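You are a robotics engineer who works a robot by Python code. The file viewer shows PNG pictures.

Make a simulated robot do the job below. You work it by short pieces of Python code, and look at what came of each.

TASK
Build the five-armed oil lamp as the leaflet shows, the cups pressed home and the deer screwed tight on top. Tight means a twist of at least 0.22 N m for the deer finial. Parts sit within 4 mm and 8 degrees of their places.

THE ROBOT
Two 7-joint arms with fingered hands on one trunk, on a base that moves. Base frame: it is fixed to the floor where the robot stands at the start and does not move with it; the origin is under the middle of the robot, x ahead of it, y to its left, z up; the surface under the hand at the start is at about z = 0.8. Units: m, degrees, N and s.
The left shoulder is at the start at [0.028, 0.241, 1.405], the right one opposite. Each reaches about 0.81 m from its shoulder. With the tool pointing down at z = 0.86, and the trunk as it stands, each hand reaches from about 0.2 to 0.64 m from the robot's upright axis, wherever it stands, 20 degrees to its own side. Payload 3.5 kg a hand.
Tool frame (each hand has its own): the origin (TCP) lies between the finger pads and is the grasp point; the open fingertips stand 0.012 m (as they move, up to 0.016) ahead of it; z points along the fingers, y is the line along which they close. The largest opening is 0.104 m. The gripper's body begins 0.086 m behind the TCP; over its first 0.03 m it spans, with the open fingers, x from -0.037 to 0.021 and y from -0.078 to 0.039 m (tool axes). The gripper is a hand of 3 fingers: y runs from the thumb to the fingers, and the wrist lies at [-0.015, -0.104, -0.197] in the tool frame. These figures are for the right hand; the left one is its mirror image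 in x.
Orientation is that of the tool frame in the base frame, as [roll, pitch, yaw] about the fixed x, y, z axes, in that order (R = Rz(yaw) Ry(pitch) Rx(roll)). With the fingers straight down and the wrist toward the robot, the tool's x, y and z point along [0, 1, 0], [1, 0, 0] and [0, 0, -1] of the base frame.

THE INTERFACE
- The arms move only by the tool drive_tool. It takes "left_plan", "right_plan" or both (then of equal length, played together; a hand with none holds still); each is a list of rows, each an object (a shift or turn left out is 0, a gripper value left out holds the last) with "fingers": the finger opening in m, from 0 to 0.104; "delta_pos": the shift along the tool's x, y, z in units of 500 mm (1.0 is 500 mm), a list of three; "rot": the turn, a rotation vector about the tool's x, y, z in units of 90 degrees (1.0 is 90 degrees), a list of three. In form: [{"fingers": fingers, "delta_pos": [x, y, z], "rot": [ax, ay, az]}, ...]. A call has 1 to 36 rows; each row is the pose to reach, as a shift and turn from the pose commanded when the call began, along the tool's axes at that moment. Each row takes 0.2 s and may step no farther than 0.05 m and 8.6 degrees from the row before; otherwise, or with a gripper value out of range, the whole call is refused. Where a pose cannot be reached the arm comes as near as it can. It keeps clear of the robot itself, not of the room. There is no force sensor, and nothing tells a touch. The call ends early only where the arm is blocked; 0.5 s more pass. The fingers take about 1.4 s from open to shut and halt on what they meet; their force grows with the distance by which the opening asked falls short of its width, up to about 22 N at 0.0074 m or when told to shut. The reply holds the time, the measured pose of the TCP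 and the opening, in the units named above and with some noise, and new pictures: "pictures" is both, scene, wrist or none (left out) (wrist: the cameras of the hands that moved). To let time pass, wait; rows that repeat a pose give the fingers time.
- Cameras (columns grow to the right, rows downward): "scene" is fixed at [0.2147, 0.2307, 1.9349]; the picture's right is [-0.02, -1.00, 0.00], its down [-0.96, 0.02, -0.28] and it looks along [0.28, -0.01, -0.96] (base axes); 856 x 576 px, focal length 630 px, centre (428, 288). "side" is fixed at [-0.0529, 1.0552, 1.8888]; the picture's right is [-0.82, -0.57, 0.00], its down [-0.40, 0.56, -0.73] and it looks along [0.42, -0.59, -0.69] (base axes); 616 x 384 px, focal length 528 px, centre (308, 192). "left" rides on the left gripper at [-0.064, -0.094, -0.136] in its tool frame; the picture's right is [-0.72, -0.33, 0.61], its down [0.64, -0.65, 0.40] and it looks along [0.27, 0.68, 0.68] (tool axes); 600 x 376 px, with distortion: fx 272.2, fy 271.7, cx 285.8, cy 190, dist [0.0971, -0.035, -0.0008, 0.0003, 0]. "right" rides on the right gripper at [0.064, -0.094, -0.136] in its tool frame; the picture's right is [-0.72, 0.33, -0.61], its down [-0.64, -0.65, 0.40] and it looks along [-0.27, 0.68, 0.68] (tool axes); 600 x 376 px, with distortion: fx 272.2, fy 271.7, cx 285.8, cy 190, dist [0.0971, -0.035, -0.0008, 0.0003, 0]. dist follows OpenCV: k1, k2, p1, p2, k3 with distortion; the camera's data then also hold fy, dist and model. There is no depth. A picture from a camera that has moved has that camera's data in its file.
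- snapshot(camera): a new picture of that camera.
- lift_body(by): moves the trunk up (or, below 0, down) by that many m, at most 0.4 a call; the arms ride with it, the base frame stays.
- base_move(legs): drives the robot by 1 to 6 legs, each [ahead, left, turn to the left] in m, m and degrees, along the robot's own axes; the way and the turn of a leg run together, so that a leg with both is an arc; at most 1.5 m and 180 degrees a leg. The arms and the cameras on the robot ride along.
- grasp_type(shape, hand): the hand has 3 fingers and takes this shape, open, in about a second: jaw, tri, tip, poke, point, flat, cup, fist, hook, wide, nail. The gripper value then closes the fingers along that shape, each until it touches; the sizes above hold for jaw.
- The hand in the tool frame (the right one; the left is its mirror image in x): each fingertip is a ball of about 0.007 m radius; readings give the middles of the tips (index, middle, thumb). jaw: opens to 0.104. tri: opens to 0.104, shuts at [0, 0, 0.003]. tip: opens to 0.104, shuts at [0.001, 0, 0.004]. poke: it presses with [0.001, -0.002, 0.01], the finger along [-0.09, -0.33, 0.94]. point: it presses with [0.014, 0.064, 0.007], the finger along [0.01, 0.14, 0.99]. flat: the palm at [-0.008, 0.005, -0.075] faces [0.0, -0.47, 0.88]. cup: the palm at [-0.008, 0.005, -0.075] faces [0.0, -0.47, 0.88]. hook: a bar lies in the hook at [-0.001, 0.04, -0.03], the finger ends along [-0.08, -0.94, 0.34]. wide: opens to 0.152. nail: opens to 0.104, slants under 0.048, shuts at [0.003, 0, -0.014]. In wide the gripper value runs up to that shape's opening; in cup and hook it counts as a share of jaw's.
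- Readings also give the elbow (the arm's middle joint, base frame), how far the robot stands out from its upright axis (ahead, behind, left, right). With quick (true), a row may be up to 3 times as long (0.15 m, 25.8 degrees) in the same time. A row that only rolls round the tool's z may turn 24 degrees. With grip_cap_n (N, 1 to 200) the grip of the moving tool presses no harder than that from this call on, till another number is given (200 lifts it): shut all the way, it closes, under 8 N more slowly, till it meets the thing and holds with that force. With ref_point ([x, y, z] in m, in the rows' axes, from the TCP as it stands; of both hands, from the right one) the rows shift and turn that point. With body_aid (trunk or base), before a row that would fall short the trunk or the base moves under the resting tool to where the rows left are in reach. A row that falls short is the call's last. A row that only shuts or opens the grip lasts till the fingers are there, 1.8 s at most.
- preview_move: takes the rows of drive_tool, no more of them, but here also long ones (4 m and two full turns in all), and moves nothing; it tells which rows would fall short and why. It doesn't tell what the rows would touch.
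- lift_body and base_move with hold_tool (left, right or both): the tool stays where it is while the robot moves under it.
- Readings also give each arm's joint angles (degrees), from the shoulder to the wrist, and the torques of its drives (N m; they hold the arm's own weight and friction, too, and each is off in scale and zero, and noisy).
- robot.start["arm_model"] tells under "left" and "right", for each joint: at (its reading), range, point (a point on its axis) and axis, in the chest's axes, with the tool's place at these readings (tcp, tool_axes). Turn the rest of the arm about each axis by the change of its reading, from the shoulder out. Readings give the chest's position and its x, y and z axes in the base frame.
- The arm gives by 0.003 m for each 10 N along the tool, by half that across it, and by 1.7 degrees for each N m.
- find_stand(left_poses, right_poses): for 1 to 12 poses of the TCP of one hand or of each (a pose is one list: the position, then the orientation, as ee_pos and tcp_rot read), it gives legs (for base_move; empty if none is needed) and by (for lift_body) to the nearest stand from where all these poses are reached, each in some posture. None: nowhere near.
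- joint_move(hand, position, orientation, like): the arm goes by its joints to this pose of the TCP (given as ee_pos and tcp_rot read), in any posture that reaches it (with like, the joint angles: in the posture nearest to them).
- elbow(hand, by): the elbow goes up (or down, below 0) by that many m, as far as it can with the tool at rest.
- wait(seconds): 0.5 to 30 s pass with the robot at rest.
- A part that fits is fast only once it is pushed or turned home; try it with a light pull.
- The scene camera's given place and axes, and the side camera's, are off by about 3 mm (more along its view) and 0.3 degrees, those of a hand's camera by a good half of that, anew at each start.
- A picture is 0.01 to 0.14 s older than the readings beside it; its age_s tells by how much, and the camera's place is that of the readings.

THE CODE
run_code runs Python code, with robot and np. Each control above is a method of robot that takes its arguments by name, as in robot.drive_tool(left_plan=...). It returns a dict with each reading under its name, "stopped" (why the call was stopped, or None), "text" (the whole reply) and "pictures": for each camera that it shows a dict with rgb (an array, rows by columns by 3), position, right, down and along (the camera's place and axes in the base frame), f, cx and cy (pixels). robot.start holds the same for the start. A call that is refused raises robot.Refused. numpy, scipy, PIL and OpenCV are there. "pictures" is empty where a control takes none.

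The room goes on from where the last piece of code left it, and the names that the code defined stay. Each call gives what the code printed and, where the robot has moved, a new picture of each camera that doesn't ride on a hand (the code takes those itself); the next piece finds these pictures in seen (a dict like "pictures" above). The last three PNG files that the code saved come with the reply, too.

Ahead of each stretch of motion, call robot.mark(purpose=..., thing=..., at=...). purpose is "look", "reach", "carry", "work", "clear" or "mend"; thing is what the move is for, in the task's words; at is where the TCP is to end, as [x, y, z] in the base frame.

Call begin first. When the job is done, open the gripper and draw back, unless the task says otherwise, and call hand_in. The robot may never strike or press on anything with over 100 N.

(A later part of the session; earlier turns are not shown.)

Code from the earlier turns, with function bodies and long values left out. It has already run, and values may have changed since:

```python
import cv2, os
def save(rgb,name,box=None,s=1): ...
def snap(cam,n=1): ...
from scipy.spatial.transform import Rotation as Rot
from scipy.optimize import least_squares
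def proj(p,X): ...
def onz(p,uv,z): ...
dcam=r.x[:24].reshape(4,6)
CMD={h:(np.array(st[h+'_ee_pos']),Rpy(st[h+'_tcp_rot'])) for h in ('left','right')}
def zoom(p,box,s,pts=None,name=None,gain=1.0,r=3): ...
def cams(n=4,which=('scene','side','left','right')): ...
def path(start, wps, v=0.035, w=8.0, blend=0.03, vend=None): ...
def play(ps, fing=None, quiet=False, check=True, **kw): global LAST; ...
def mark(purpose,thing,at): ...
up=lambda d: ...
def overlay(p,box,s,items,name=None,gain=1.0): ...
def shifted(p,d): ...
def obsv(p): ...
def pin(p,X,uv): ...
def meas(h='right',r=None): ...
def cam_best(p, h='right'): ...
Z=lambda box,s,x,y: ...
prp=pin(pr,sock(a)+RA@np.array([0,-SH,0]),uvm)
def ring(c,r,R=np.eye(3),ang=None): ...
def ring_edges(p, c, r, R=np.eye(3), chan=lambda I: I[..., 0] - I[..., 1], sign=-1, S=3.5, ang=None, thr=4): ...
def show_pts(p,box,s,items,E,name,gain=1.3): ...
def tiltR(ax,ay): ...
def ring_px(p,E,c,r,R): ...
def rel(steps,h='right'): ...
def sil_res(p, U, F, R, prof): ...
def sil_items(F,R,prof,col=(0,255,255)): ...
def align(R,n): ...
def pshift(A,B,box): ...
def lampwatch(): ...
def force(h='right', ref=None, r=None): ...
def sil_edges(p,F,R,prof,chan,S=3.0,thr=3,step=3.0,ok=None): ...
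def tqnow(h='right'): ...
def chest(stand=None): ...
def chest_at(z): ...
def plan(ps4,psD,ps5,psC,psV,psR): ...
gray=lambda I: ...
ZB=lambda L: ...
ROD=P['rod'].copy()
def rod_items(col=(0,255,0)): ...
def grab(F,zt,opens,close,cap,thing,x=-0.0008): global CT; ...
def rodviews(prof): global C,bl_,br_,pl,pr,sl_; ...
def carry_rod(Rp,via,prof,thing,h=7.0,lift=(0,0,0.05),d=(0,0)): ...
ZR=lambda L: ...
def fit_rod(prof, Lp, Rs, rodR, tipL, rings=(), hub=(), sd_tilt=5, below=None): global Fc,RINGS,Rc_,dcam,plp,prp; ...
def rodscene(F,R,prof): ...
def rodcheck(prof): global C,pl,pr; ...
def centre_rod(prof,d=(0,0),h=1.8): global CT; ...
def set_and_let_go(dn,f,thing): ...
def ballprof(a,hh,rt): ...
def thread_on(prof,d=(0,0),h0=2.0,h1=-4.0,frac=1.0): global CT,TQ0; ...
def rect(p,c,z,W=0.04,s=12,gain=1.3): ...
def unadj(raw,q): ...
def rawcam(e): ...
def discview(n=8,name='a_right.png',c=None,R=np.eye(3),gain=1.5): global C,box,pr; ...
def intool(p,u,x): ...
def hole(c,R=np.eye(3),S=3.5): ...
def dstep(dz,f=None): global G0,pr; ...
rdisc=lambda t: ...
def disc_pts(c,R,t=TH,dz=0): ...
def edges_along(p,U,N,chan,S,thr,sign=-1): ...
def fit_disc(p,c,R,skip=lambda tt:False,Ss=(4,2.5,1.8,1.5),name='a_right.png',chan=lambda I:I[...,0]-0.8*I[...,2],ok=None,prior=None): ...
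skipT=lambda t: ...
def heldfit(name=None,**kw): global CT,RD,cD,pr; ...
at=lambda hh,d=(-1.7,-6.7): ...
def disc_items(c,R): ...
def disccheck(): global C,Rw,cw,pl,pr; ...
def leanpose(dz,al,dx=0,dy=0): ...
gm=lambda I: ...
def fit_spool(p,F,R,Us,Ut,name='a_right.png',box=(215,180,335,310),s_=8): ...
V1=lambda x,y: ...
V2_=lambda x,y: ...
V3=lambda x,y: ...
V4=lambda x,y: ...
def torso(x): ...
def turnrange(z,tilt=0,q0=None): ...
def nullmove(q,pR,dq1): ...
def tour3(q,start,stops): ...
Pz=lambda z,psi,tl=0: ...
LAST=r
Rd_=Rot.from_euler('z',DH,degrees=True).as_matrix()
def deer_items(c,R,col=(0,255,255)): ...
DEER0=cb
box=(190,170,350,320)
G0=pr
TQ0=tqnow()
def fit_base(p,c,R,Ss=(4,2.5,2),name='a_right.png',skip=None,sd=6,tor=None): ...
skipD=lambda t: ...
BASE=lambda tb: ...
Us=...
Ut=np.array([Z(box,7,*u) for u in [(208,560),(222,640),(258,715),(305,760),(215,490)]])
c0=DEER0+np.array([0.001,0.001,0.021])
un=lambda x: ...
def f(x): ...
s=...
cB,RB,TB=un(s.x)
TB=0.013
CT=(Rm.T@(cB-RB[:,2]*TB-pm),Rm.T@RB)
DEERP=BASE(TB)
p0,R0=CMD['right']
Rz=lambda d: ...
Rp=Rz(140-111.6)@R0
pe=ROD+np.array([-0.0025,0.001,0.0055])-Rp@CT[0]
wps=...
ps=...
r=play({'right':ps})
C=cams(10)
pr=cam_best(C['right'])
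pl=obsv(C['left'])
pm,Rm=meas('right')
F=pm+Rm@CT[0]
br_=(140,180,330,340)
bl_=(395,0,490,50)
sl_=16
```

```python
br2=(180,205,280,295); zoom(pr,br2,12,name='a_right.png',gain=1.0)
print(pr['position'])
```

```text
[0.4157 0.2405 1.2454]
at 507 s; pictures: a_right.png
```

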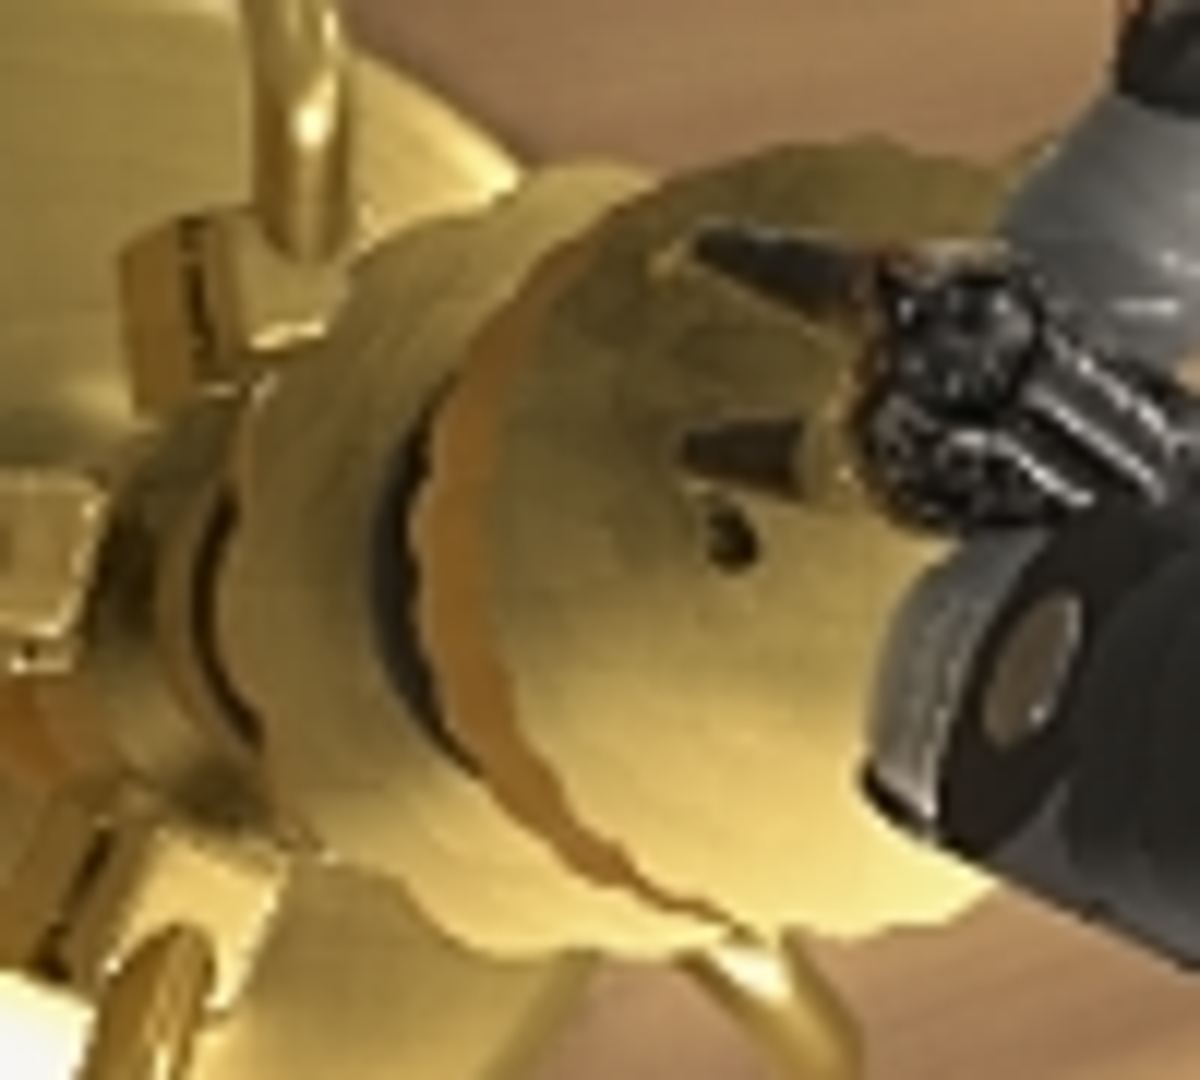

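```python
ZR2=lambda L:np.array([Z(br2,12,*u) for u in L])
Rs=ZR2([(860,138),(800,145),(720,170),(640,195),(570,245),(505,305),(455,380),(420,470),(412,560),(432,680),(490,790),(560,860),(830,938),(900,932),(960,912),(990,885),(950,157)])
Rt=ZR2([(492,560),(497,440),(540,320),(515,700),(560,830),(650,900)])
Ud=ZR2([(600,160),(560,165),(520,183),(490,205),(430,220),(380,243),(345,275),(520,958),(470,945),(425,905),(400,880),(580,950),(650,955),(350,865)])
Uh=ZR2([(160,600),(168,520),(170,670),(200,735)])
Usp=ZR2([(372,570),(385,480),(385,660),(425,735),(415,420)])
Lp=[Z(bl_,sl_,*u) for u in [(333,100),(343,55),(353,12),(400,138),(550,140),(700,146),(950,149),(1100,151),(1250,153),(1315,115),(1332,65),(1350,15)]]
TIPL=Z(bl_,sl_,724,240); plp=pin(pl,ROD,TIPL)
def fit_deer(Rs,Rt,Ud,Uh,Lp,F0,R0_,show=True):
    global Fc,Rc_,prp,dcam,TB,DEERP
    pm,Rm=meas('right'); DCEN=np.r_[ROD[0],ROD[1]+0.0005,1.0068]
    un=lambda x:(F0+x[:3]/1000,tiltR(*x[3:5])@R0_,shifted(pr,x[5:8]/1000),x[8],x[9]/1000)
    def f(x):
        F,R,q,ph,tb=un(x); o=[x[5:8]/2.0,(x[:3]-x[5:8])/2.0,x[3:5]/2.5,[(x[9]-13)/0.7],sil_res(plp,Lp,F,R,BASE(tb))/0.25,sil_res(q,Rs,F,R,BASE(tb))/0.4,ring_px(q,Rt,F+R[:,2]*tb,0.0238,R)/0.8]
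        X=np.array([onz(q,u,DCEN[2]) for u in Ud])-DCEN; o.append((np.linalg.norm(X[:,:2],axis=1)-rdisc(np.degrees(np.arctan2(X[:,1],X[:,0]))-ph))*1000/0.3)
        if len(Uh): o.append(ring_px(q,Uh,np.r_[ROD[:2],0.9493],0.0163,np.eye(3))/0.8)
        return np.concatenate(o)
    best=None
    for ph0 in PHS:
        s=least_squares(f,np.r_[np.zeros(8),ph0,13],loss='soft_l1',jac=lambda x:np.array([(f(x+0.05*e)-f(x-0.05*e))/0.1 for e in np.eye(10)]).T,max_nfev=12)
        if best is None or s.cost<best.cost: best=s
    s=best; Fc,Rc_,prp,ph,TB=un(s.x); dcam=s.x[5:8]/1000; DEERP=BASE(TB)
    print('bottom - rod tip',((Fc-ROD)*1000).round(1),'tilt',np.degrees(Rc_[:2,2]).round(1),'cam off',s.x[5:8].round(1),'in tool',(Rm.T@(Fc-dcam-pm)*1000).round(1),'TB',round(TB*1000,1),'ph',round(ph,1),'rms',np.sqrt(np.mean(s.fun**2)).round(2))
    it=sil_items(Fc,Rc_,DEERP)+rod_items(); im=show_pts(prp,br2,12,it,list(Rs)+list(Rt)+list(Ud)+list(Uh),None,gain=1.1)
    cv2.polylines(im,[np.round((proj(prp,disc_pts(DCEN,Rz(ph)))-br2[:2])*12).astype(np.int32)],True,(255,0,0),1); save(im,'a_right.png')
    show_pts(plp,bl_,sl_,it,list(Lp),'a_left.png',gain=1.5); return ph
PHS=(10,20,30); pm,Rm=meas('right'); DPH=fit_deer(Rs,Rt,Ud,Uh,Lp,pm+Rm@CT[0],Rm@CT[1])
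```

```text
bottom - rod tip [ 0.8 -2.2  4.4] tilt [ 0.3 -0.7] cam off [ 2.  -1.2 -1.5] in tool [-1.2 10.6 48.4] TB 13.0 ph 21.1 rms 1.16
at 507 s; pictures: a_right.png, a_left.png
```

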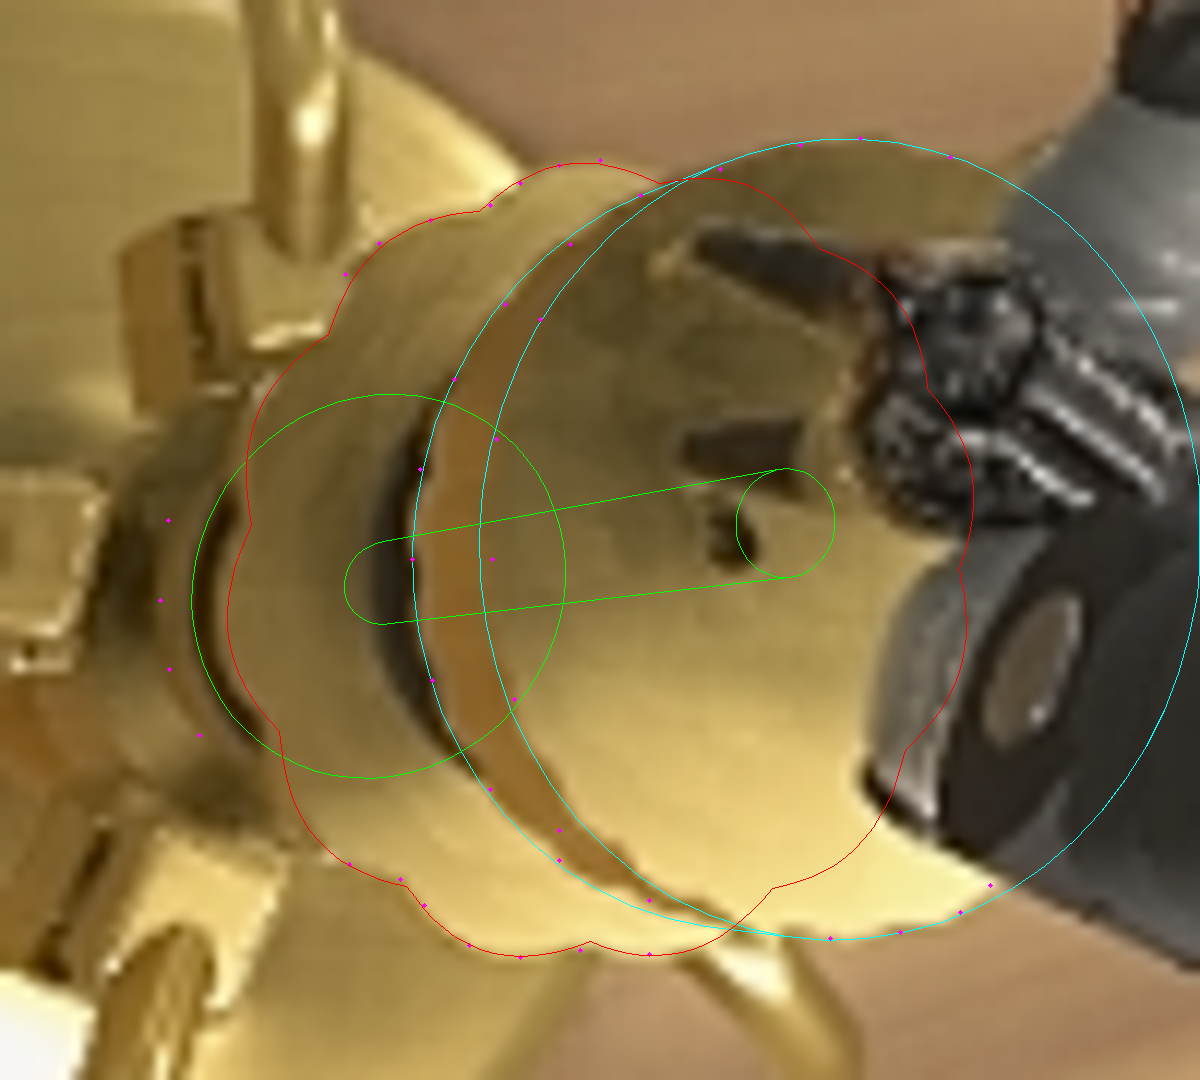

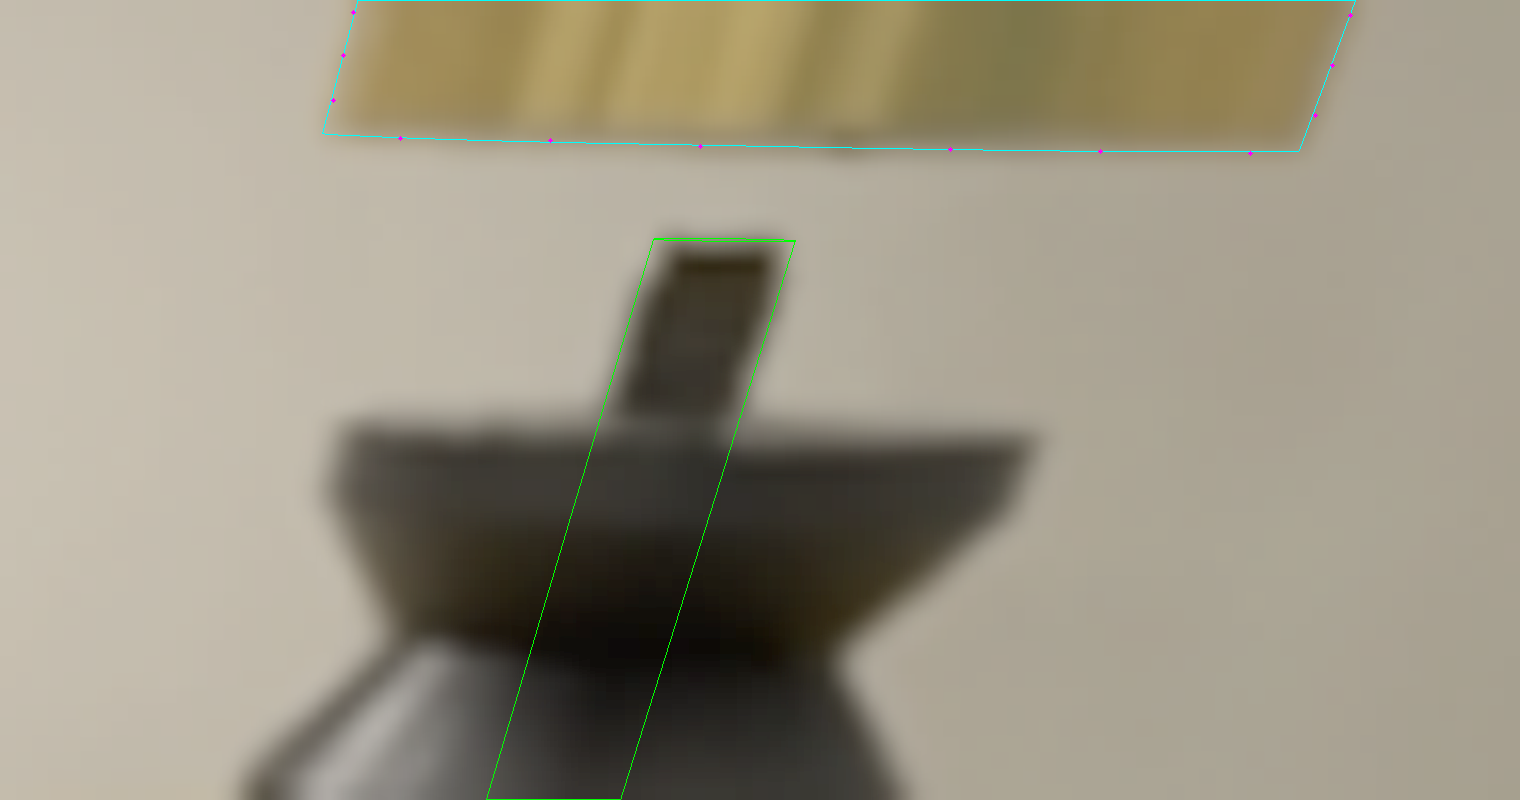

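```python
pm,Rm=meas('right'); CT=(Rm.T@(Fc-dcam-pm),Rm.T@Rc_); REFR=pr; REFL=pl; Ud0=Ud.copy(); PHS=(DPH,)
def left_edges(F,R,S=2.5):
    U=sil_edges(dict(plp,rgb=pl['rgb']),F,R,DEERP,lambda I:I[...,0]-I[...,2],S=S,thr=2.5,step=2.0); ux=proj(plp,ROD)[0][0]
    return [u for u in U if u[1]>1.2]
def deercheck(fit=True):
    global C,pr,pl,Ud
    C=cams(10); pr=cam_best(C['right']); pl=obsv(C['left']); pm,Rm=meas('right'); F=pm+dcam+Rm@CT[0]; R=Rm@CT[1]
    print('by readings',((F-ROD)*1000).round(1),'deer in hand px',pshift(REFR['rgb'],pr['rgb'],(230,220,258,256)).round(2))
    s1=pshift(REFR['rgb'],pr['rgb'],(207,214,226,228)); s2=pshift(REFR['rgb'],pr['rgb'],(208,276,232,289)); print('disc px',s1.round(2),s2.round(2))
    Ud=np.vstack([Ud0[:7]+s1,Ud0[7:]+s2]); Lp=left_edges(F,R)
    if fit: fit_deer(Rs,Rt,Ud,[],Lp,F,R)
play({'right':rel([(-0.3,2.0,-1.8),(-0.3,2.2,-3.2),(-0.3,2.2,-3.2)])},check=False); deercheck()
```

```text
right t 507.4 pos [0.4114 0.3275 1.0902] err mm [ 2.8 -3.3  1.3] rot err [ 0.12 -0.01 -0.07] w 0.0117 elbow [0.5006, 0.0332, 1.2573] q [76.9, 45.1, -70.7, 108.6, 94.8, -81.9, -36.1] tq [12.01, 1.62, 5.6, 1.61, 0.35, 0.45, 0.21] chest z 1.3162 
by readings [ 1.4 -1.1  1.6] deer in hand px [-1.09 -0.42]
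disc px [-1.41 -1.51] [-1.34 -0.99]
bottom - rod tip [ 2.  -1.9  3. ] tilt [0.3 0.8] cam off [ 2.7 -1.2 -0.6] in tool [-0.5  9.9 48. ] TB 13.0 ph 21.2 rms 1.05
at 507 s; pictures: scene, side, a_right.png, a_left.png
```

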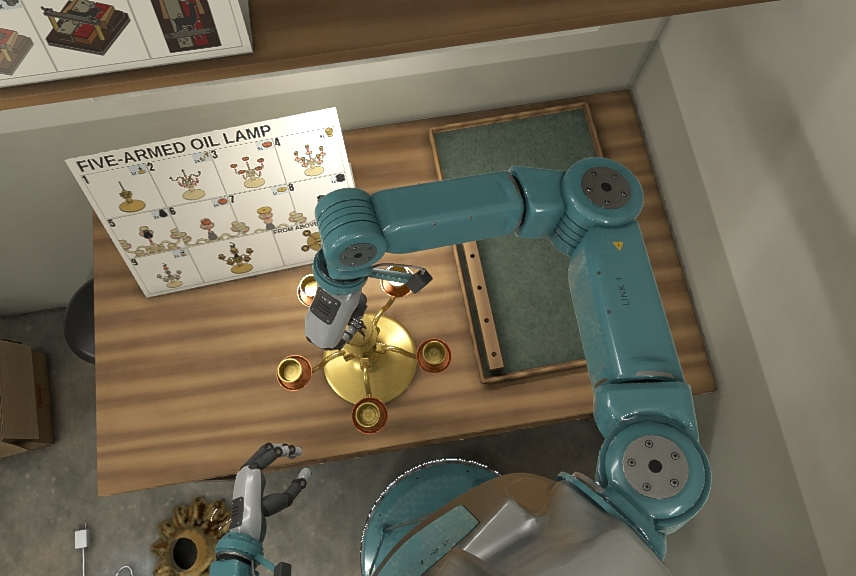

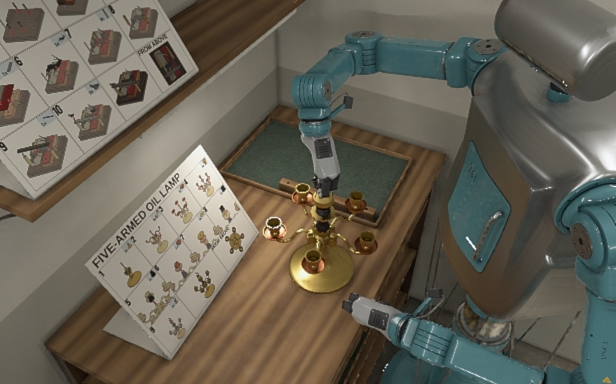

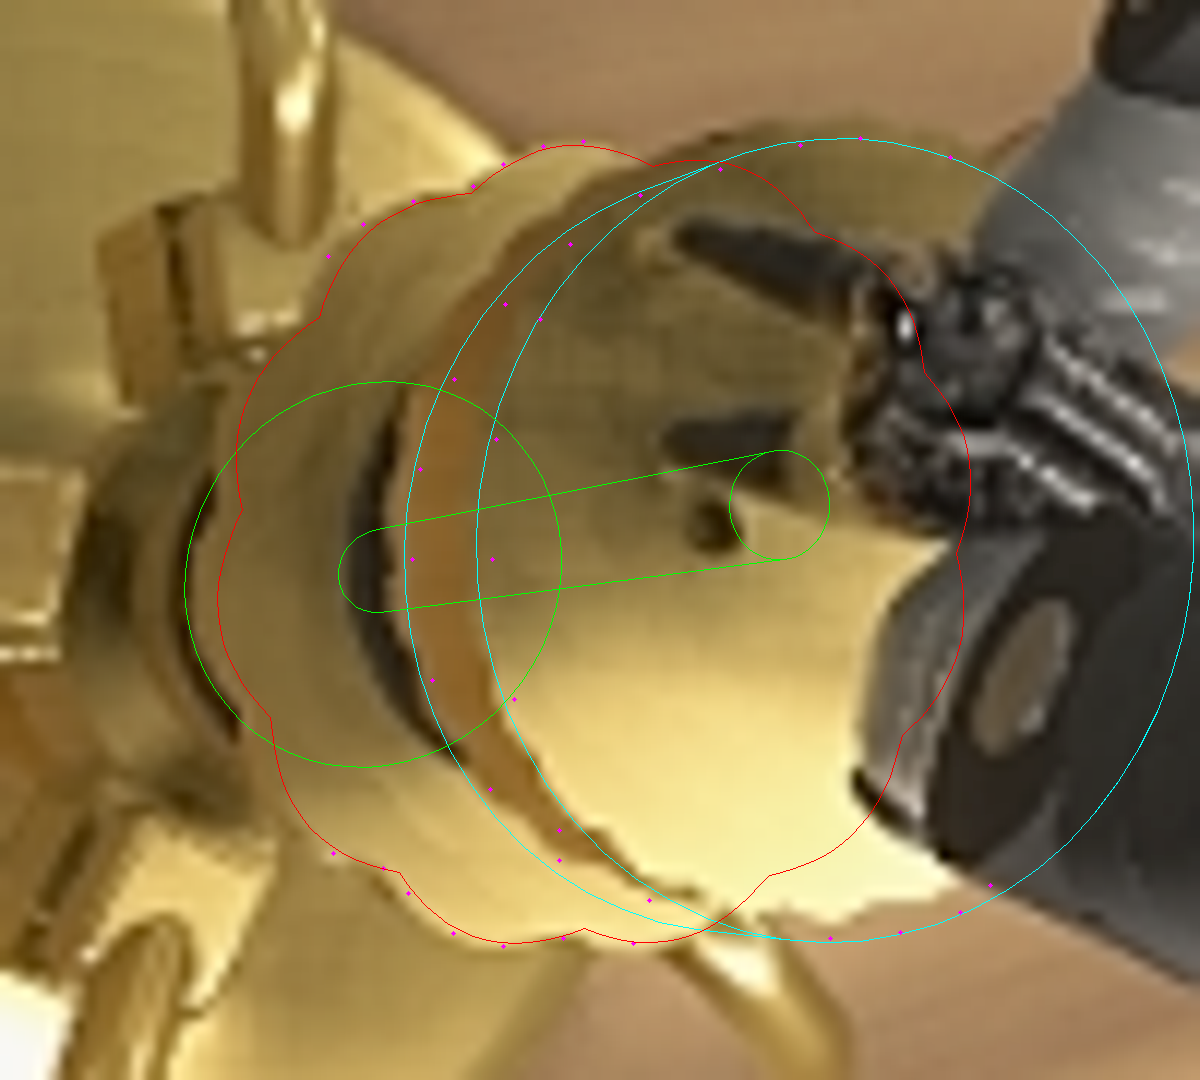

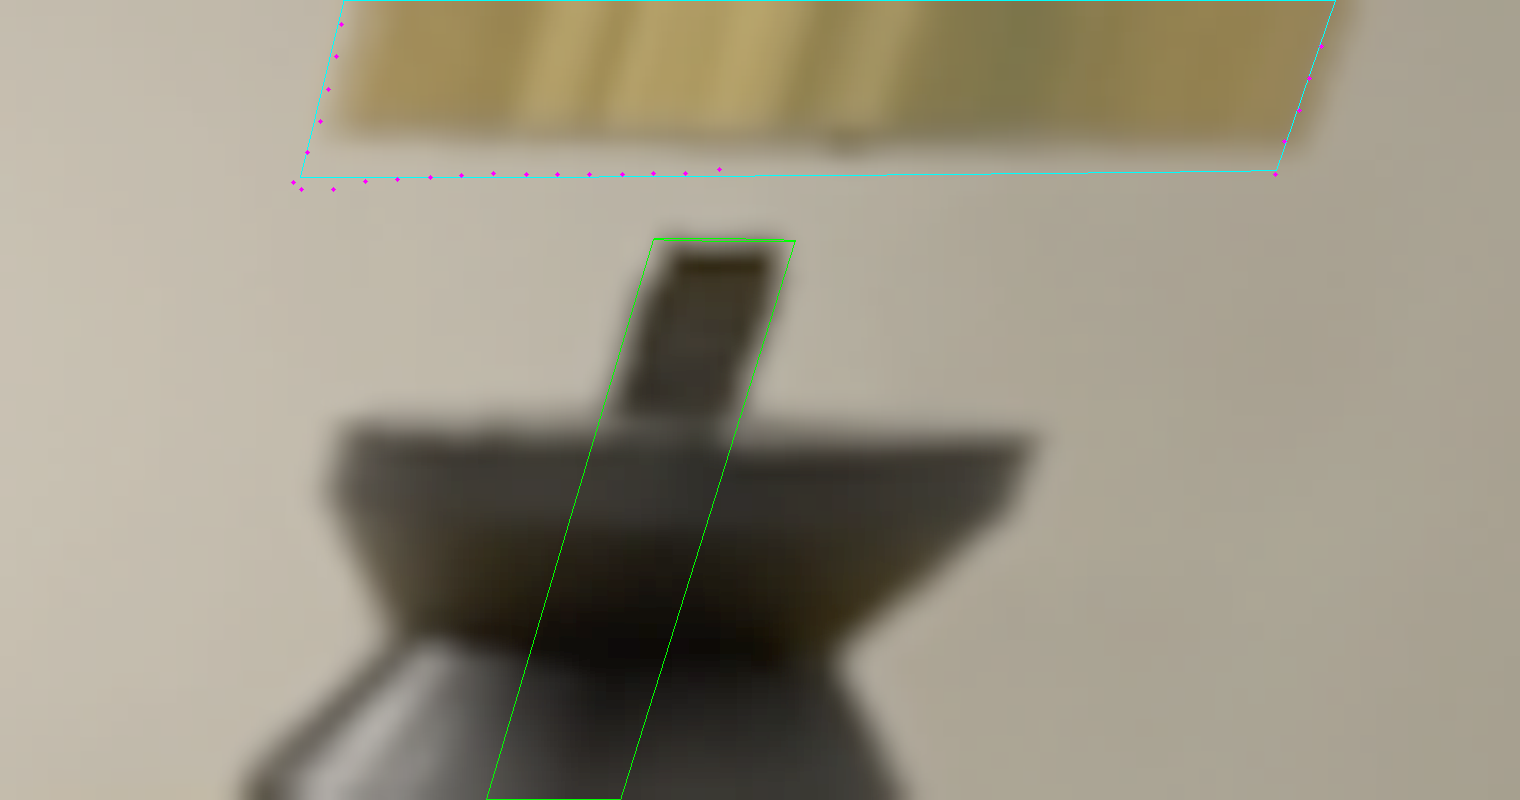

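```python
print(LAST['right_fingertips'])
Rs0=Rs.copy(); Rt0=Rt.copy()
def deercheck(S=3.0):
    global C,pr,pl,Ud,plp,CT
    C=cams(10); pr=cam_best(C['right']); pl=obsv(C['left']); plp=pin(pl,ROD,TIPL); pm,Rm=meas('right'); F=pm+dcam+Rm@CT[0]; R=Rm@CT[1]
    sb=pshift(REFR['rgb'],pr['rgb'],(229,219,246,256)); print('by readings',((F-ROD)*1000).round(1),'base in hand px',sb.round(2),'torso',pshift(REFR['rgb'],pr['rgb'],(252,227,272,248)).round(2))
    s1=pshift(REFR['rgb'],pr['rgb'],(207,214,226,228)); s2=pshift(REFR['rgb'],pr['rgb'],(208,276,232,289)); print('disc px',s1.round(2),s2.round(2))
    Ud=np.vstack([Ud0[:7]+s1,Ud0[7:]+s2])
    for k in range(2):
        Lp=left_edges(F,R,S if k==0 else 2); fit_deer(Rs0+sb,Rt0+sb,Ud,[],Lp,F,R); F,R=Fc,Rc_
    CT=(Rm.T@(Fc-dcam-pm),Rm.T@Rc_)
deercheck(4)
```

```text
[[0.0075, 0.0089, 0.0036], [-0.0113, 0.0112, 0.0037], [0.0006, -0.0145, 0.0018]]
by readings [ 2.  -1.1  2.5] base in hand px [-2.21 -1.24] torso [-0.02  0.18]
disc px [-1.39 -1.51] [-1.35 -0.98]
bottom - rod tip [ 1.3 -2.   3.2] tilt [0.4 1.4] cam off [ 2.8 -0.4 -0. ] in tool [ 0.7 10.1 48.3] TB 12.7 ph 21.1 rms 0.88
bottom - rod tip [ 1.2 -2.   3.2] tilt [0.4 1.1] cam off [ 2.8 -0.4  0. ] in tool [ 0.7 10.3 48.4] TB 12.6 ph 21.1 rms 0.86
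at 507 s; pictures: a_right.png, a_left.png
```

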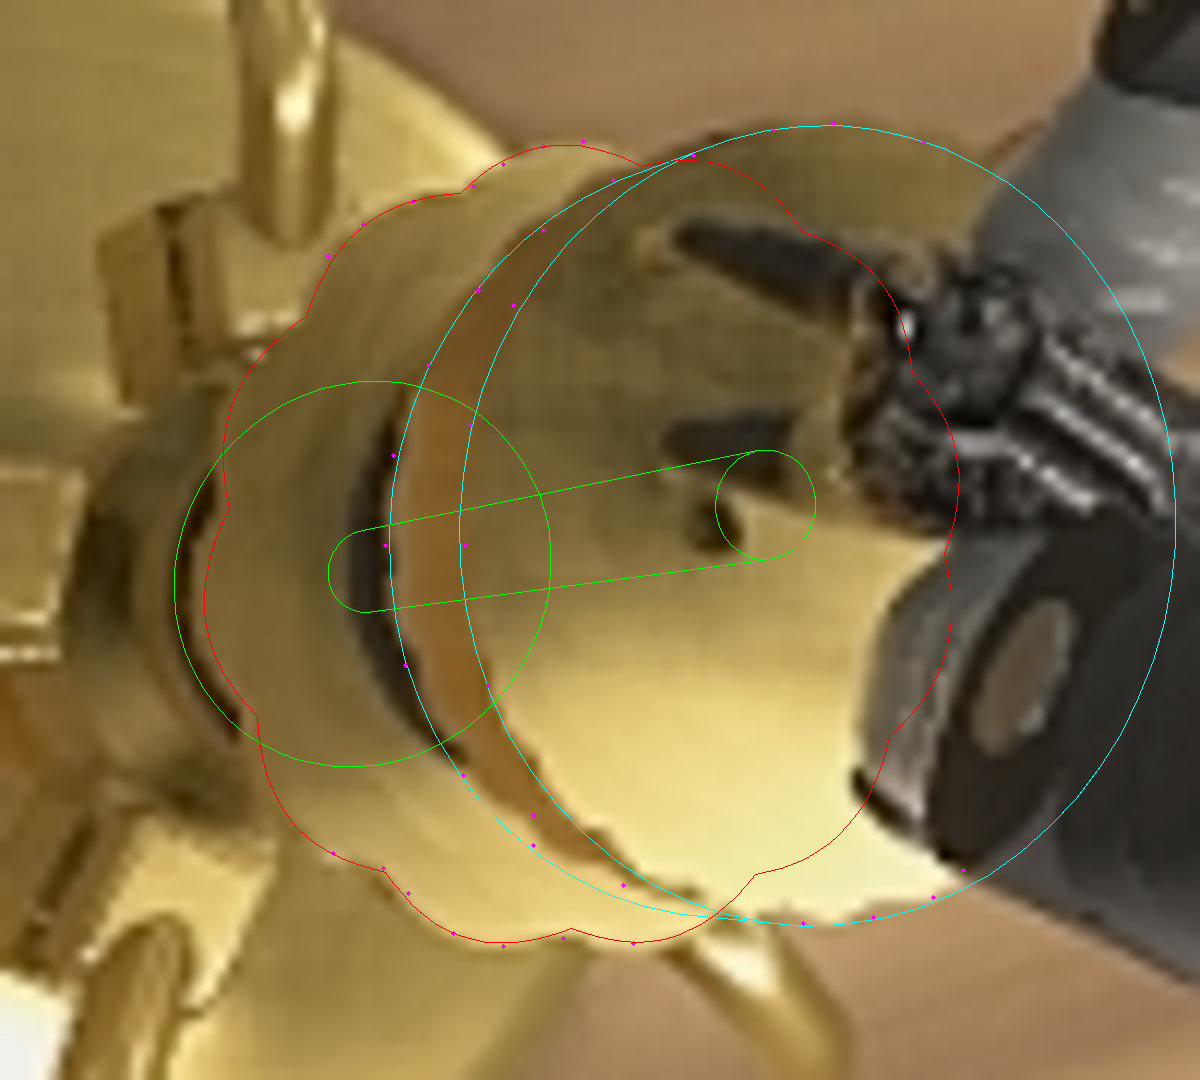

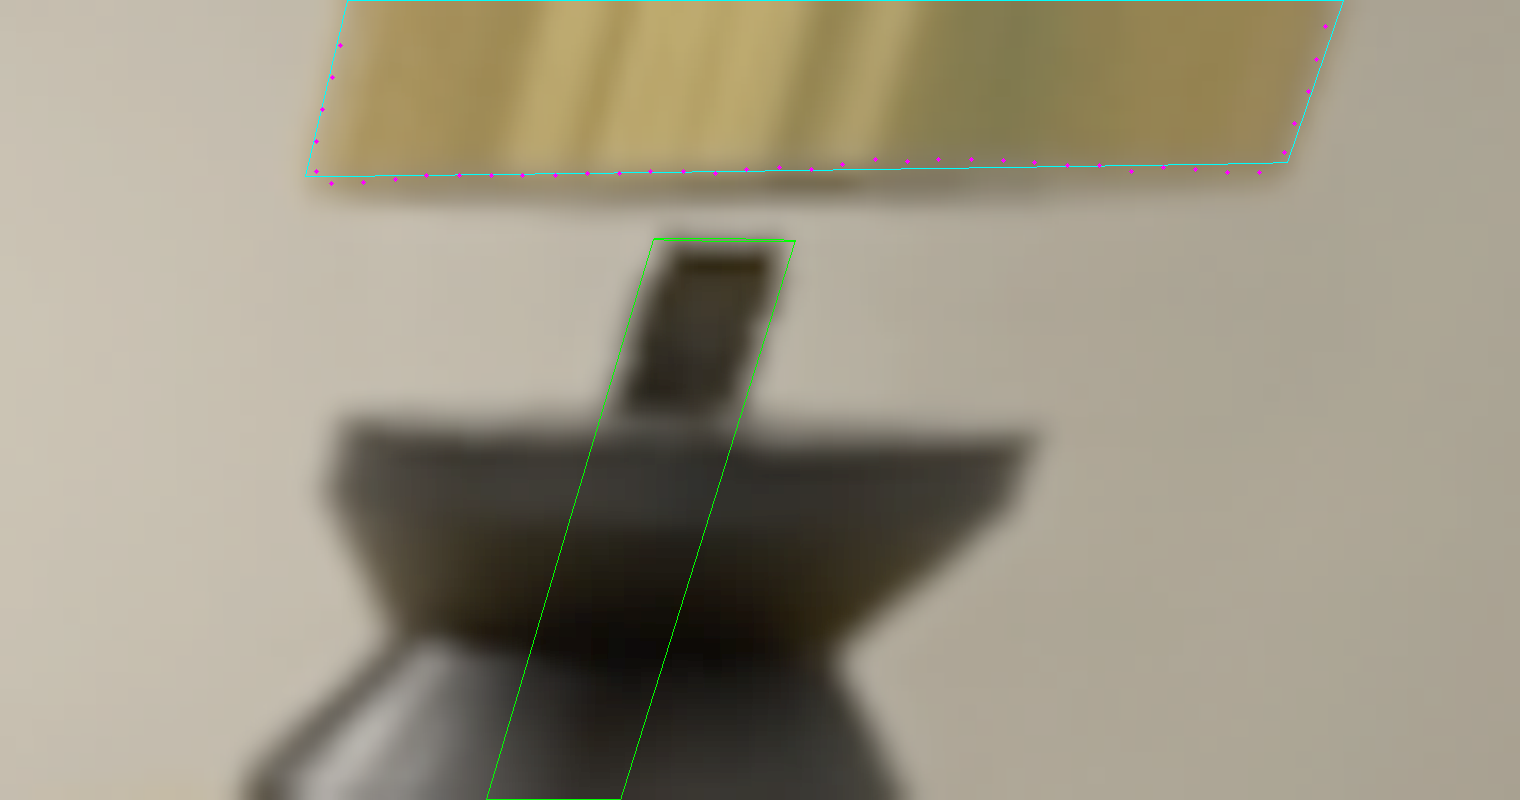

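```python
def left_edges(F,R,S=2.5):
    U=sil_edges(plp,F,R,DEERP,lambda I:-I[...,2],S=S,thr=2.5,step=2.0)
    return [u for u in U if u[1]>1.2 and not (433<u[0]<446 and u[1]>13.6)]
play({'right':rel([(-0.8,1.9,-0.6)]*2)},check=False); print(LAST['right_fingertips']); deercheck(3)
```

```text
right t 507.9 pos [0.4106 0.3304 1.0903] err mm [ 2.7 -2.3  2. ] rot err [ 0.12 -0.06 -0.1 ] w 0.0117 elbow [0.4983, 0.0356, 1.2574] q [77.0, 44.7, -70.7, 108.3, 94.7, -82.0, -35.9] tq [12.75, 0.48, 5.58, 1.17, 0.38, 0.33, 0.17] chest z 1.3162 
[[0.0075, 0.0089, 0.0036], [-0.0113, 0.0112, 0.0037], [0.0006, -0.0145, 0.0018]]
by readings [0.4 0.9 3.2] base in hand px [-2.2  -1.15] torso [-0.03  0.21]
disc px [-2.88 -0.75] [-3.64  0.41]
bottom - rod tip [ 0.5 -0.2  2.7] tilt [-1.3  1.6] cam off [ 2.7 -1.5 -0.5] in tool [ 0.6 10.1 48.4] TB 12.3 ph 20.6 rms 0.75
bottom - rod tip [ 0.6 -0.2  2.9] tilt [-1.7  1.8] cam off [ 2.7 -1.5 -0.4] in tool [ 0.6 10.  48.3] TB 12.1 ph 20.6 rms 0.84
at 508 s; pictures: scene, side, a_right.png, a_left.png
```

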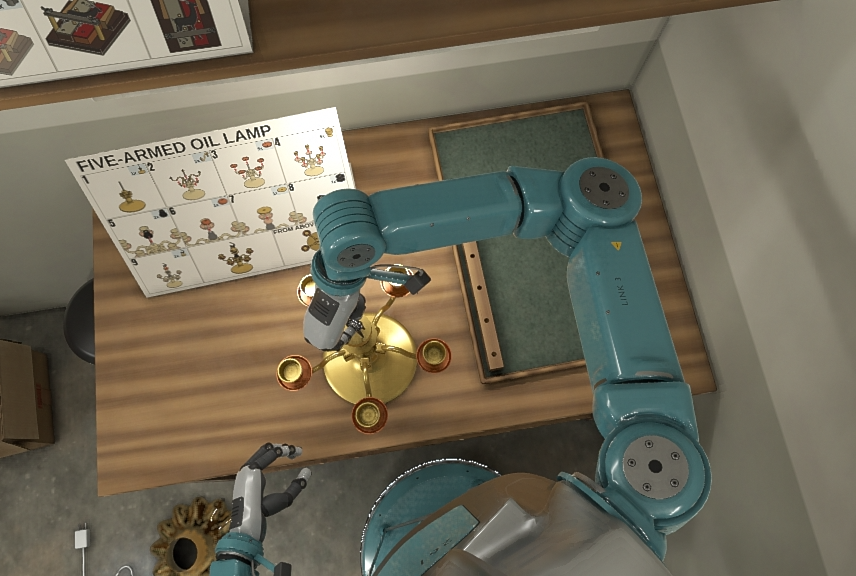

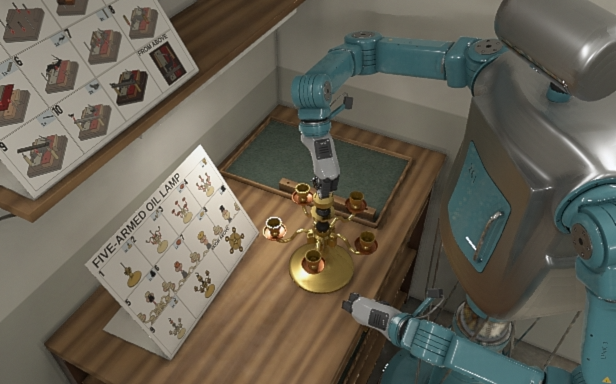

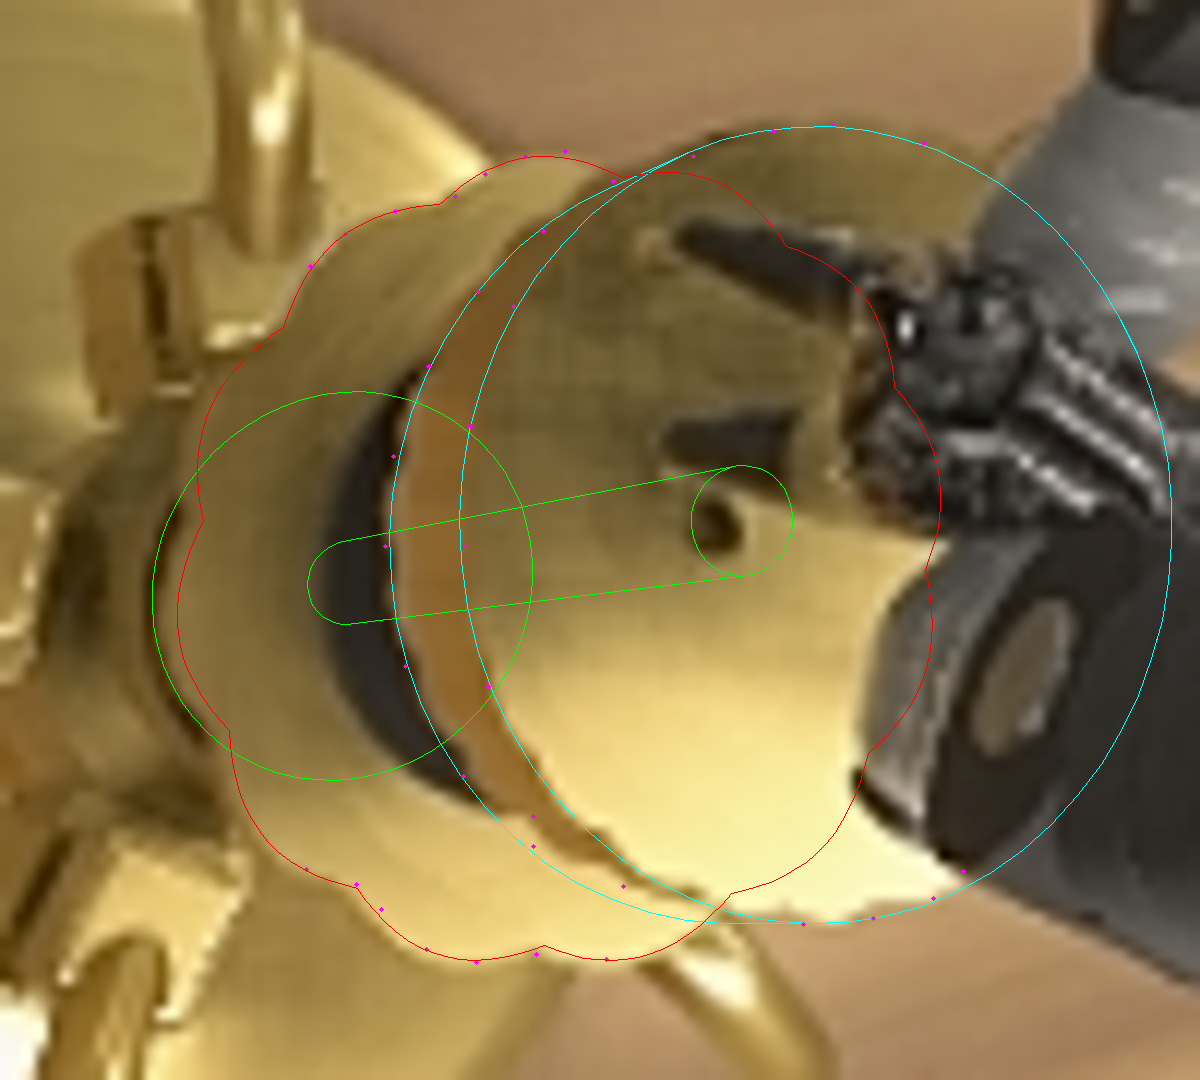

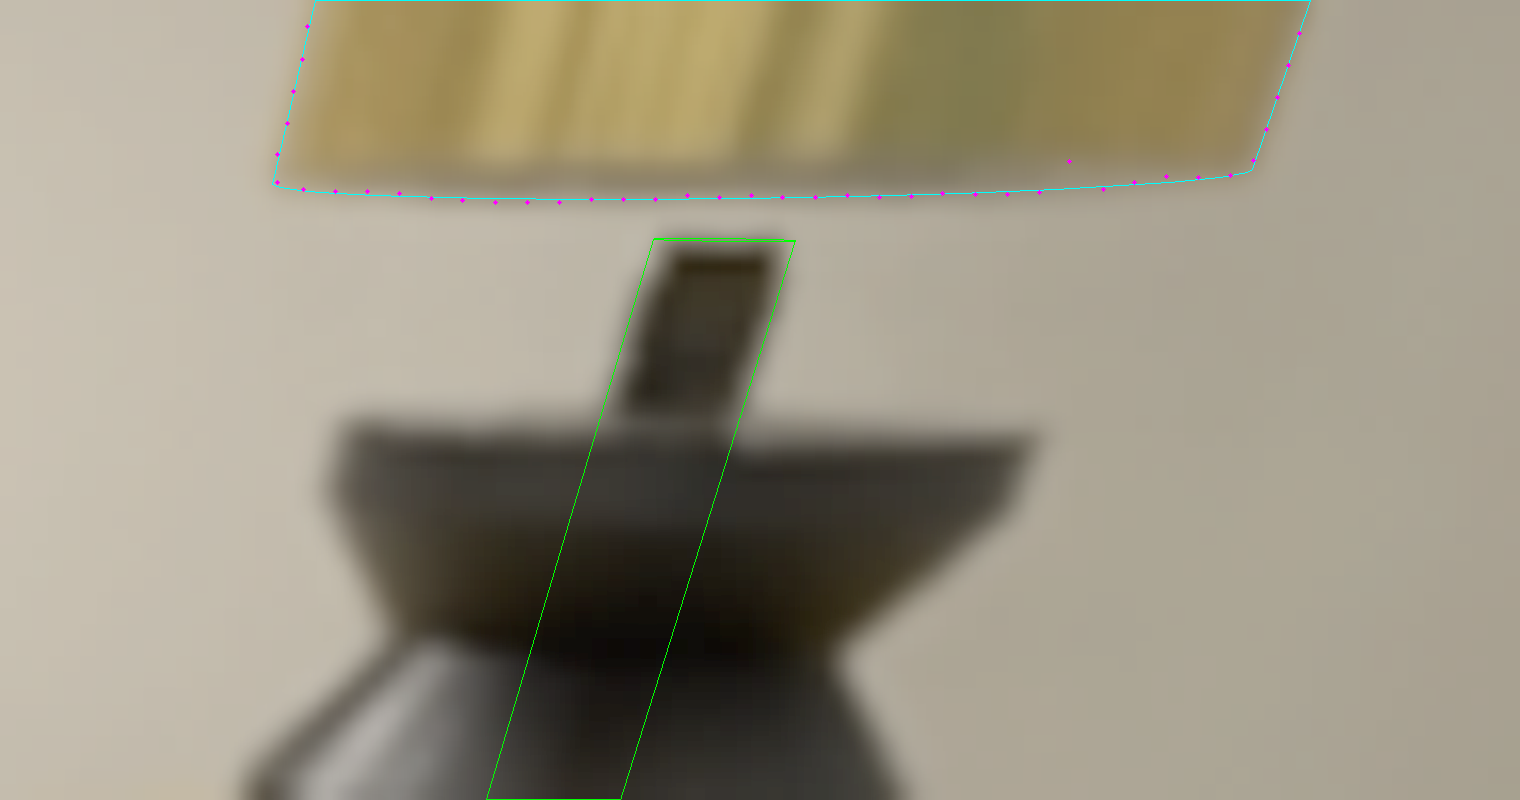

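```python
pm,Rm=meas('right'); Rc_=tiltR(0,0)@align(Rc_,np.array([np.radians(1.9),np.radians(0.9),1.0])/np.linalg.norm([np.radians(1.9),np.radians(0.9),1.0])); Fc=Fc+np.array([-0.0003,0,0]); CT=(Rm.T@(Fc-dcam-pm),Rm.T@Rc_); print(np.degrees(Rc_[:2,2]))
p0,R0=CMD['right']; piv=p0+R0@CT[0]; dR=align(Rc_,np.array([0,0,1.]))@Rc_.T; R1=dR@R0; TQ0=tqnow()
st=lambda d:(piv+np.array(d)/1000-R1@CT[0],R1)
play({'right':[st((-0.2,0.5,-1.2)),st((-0.2,0.5,-2.0)),st((-0.2,0.5,-2.0))]},check=False); print(LAST['right_fingertips']); deercheck(3)
```

```text
[1.8963 0.9   ]
right t 508.8 pos [0.4079 0.3285 1.0875] err mm [ 1.9 -3.9  1.3] rot err [ 0.2   0.34 -0.04] w 0.0115 elbow [0.5003, 0.0306, 1.2599] q [76.6, 45.3, -71.0, 110.5, 92.7, -80.9, -34.9] tq [12.23, 0.67, 5.72, 1.3, 0.39, 0.4, 0.17] chest z 1.3162 
[[0.0075, 0.0089, 0.0036], [-0.0113, 0.0112, 0.0037], [0.0006, -0.0145, 0.0018]]
by readings [-1.1 -1.2  0.2] base in hand px [-2.21 -1.27] torso [-0.22  0.22]
disc px [-2.92 -2.52] [-4.2  -0.39]
bottom - rod tip [ 0.1 -0.1 -0.2] tilt [ 0.1 -0.1] cam off [ 4.2 -0.  -1.5] in tool [ 1.2 10.  47.6] TB 12.5 ph 21.0 rms 1.07
bottom - rod tip [ 0.1 -0.1 -0.2] tilt [ 0.1 -0.1] cam off [ 4.2 -0.  -1.5] in tool [ 1.2 10.  47.6] TB 12.5 ph 21.0 rms 0.67
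at 509 s; pictures: scene, side, a_right.png, a_left.png
```

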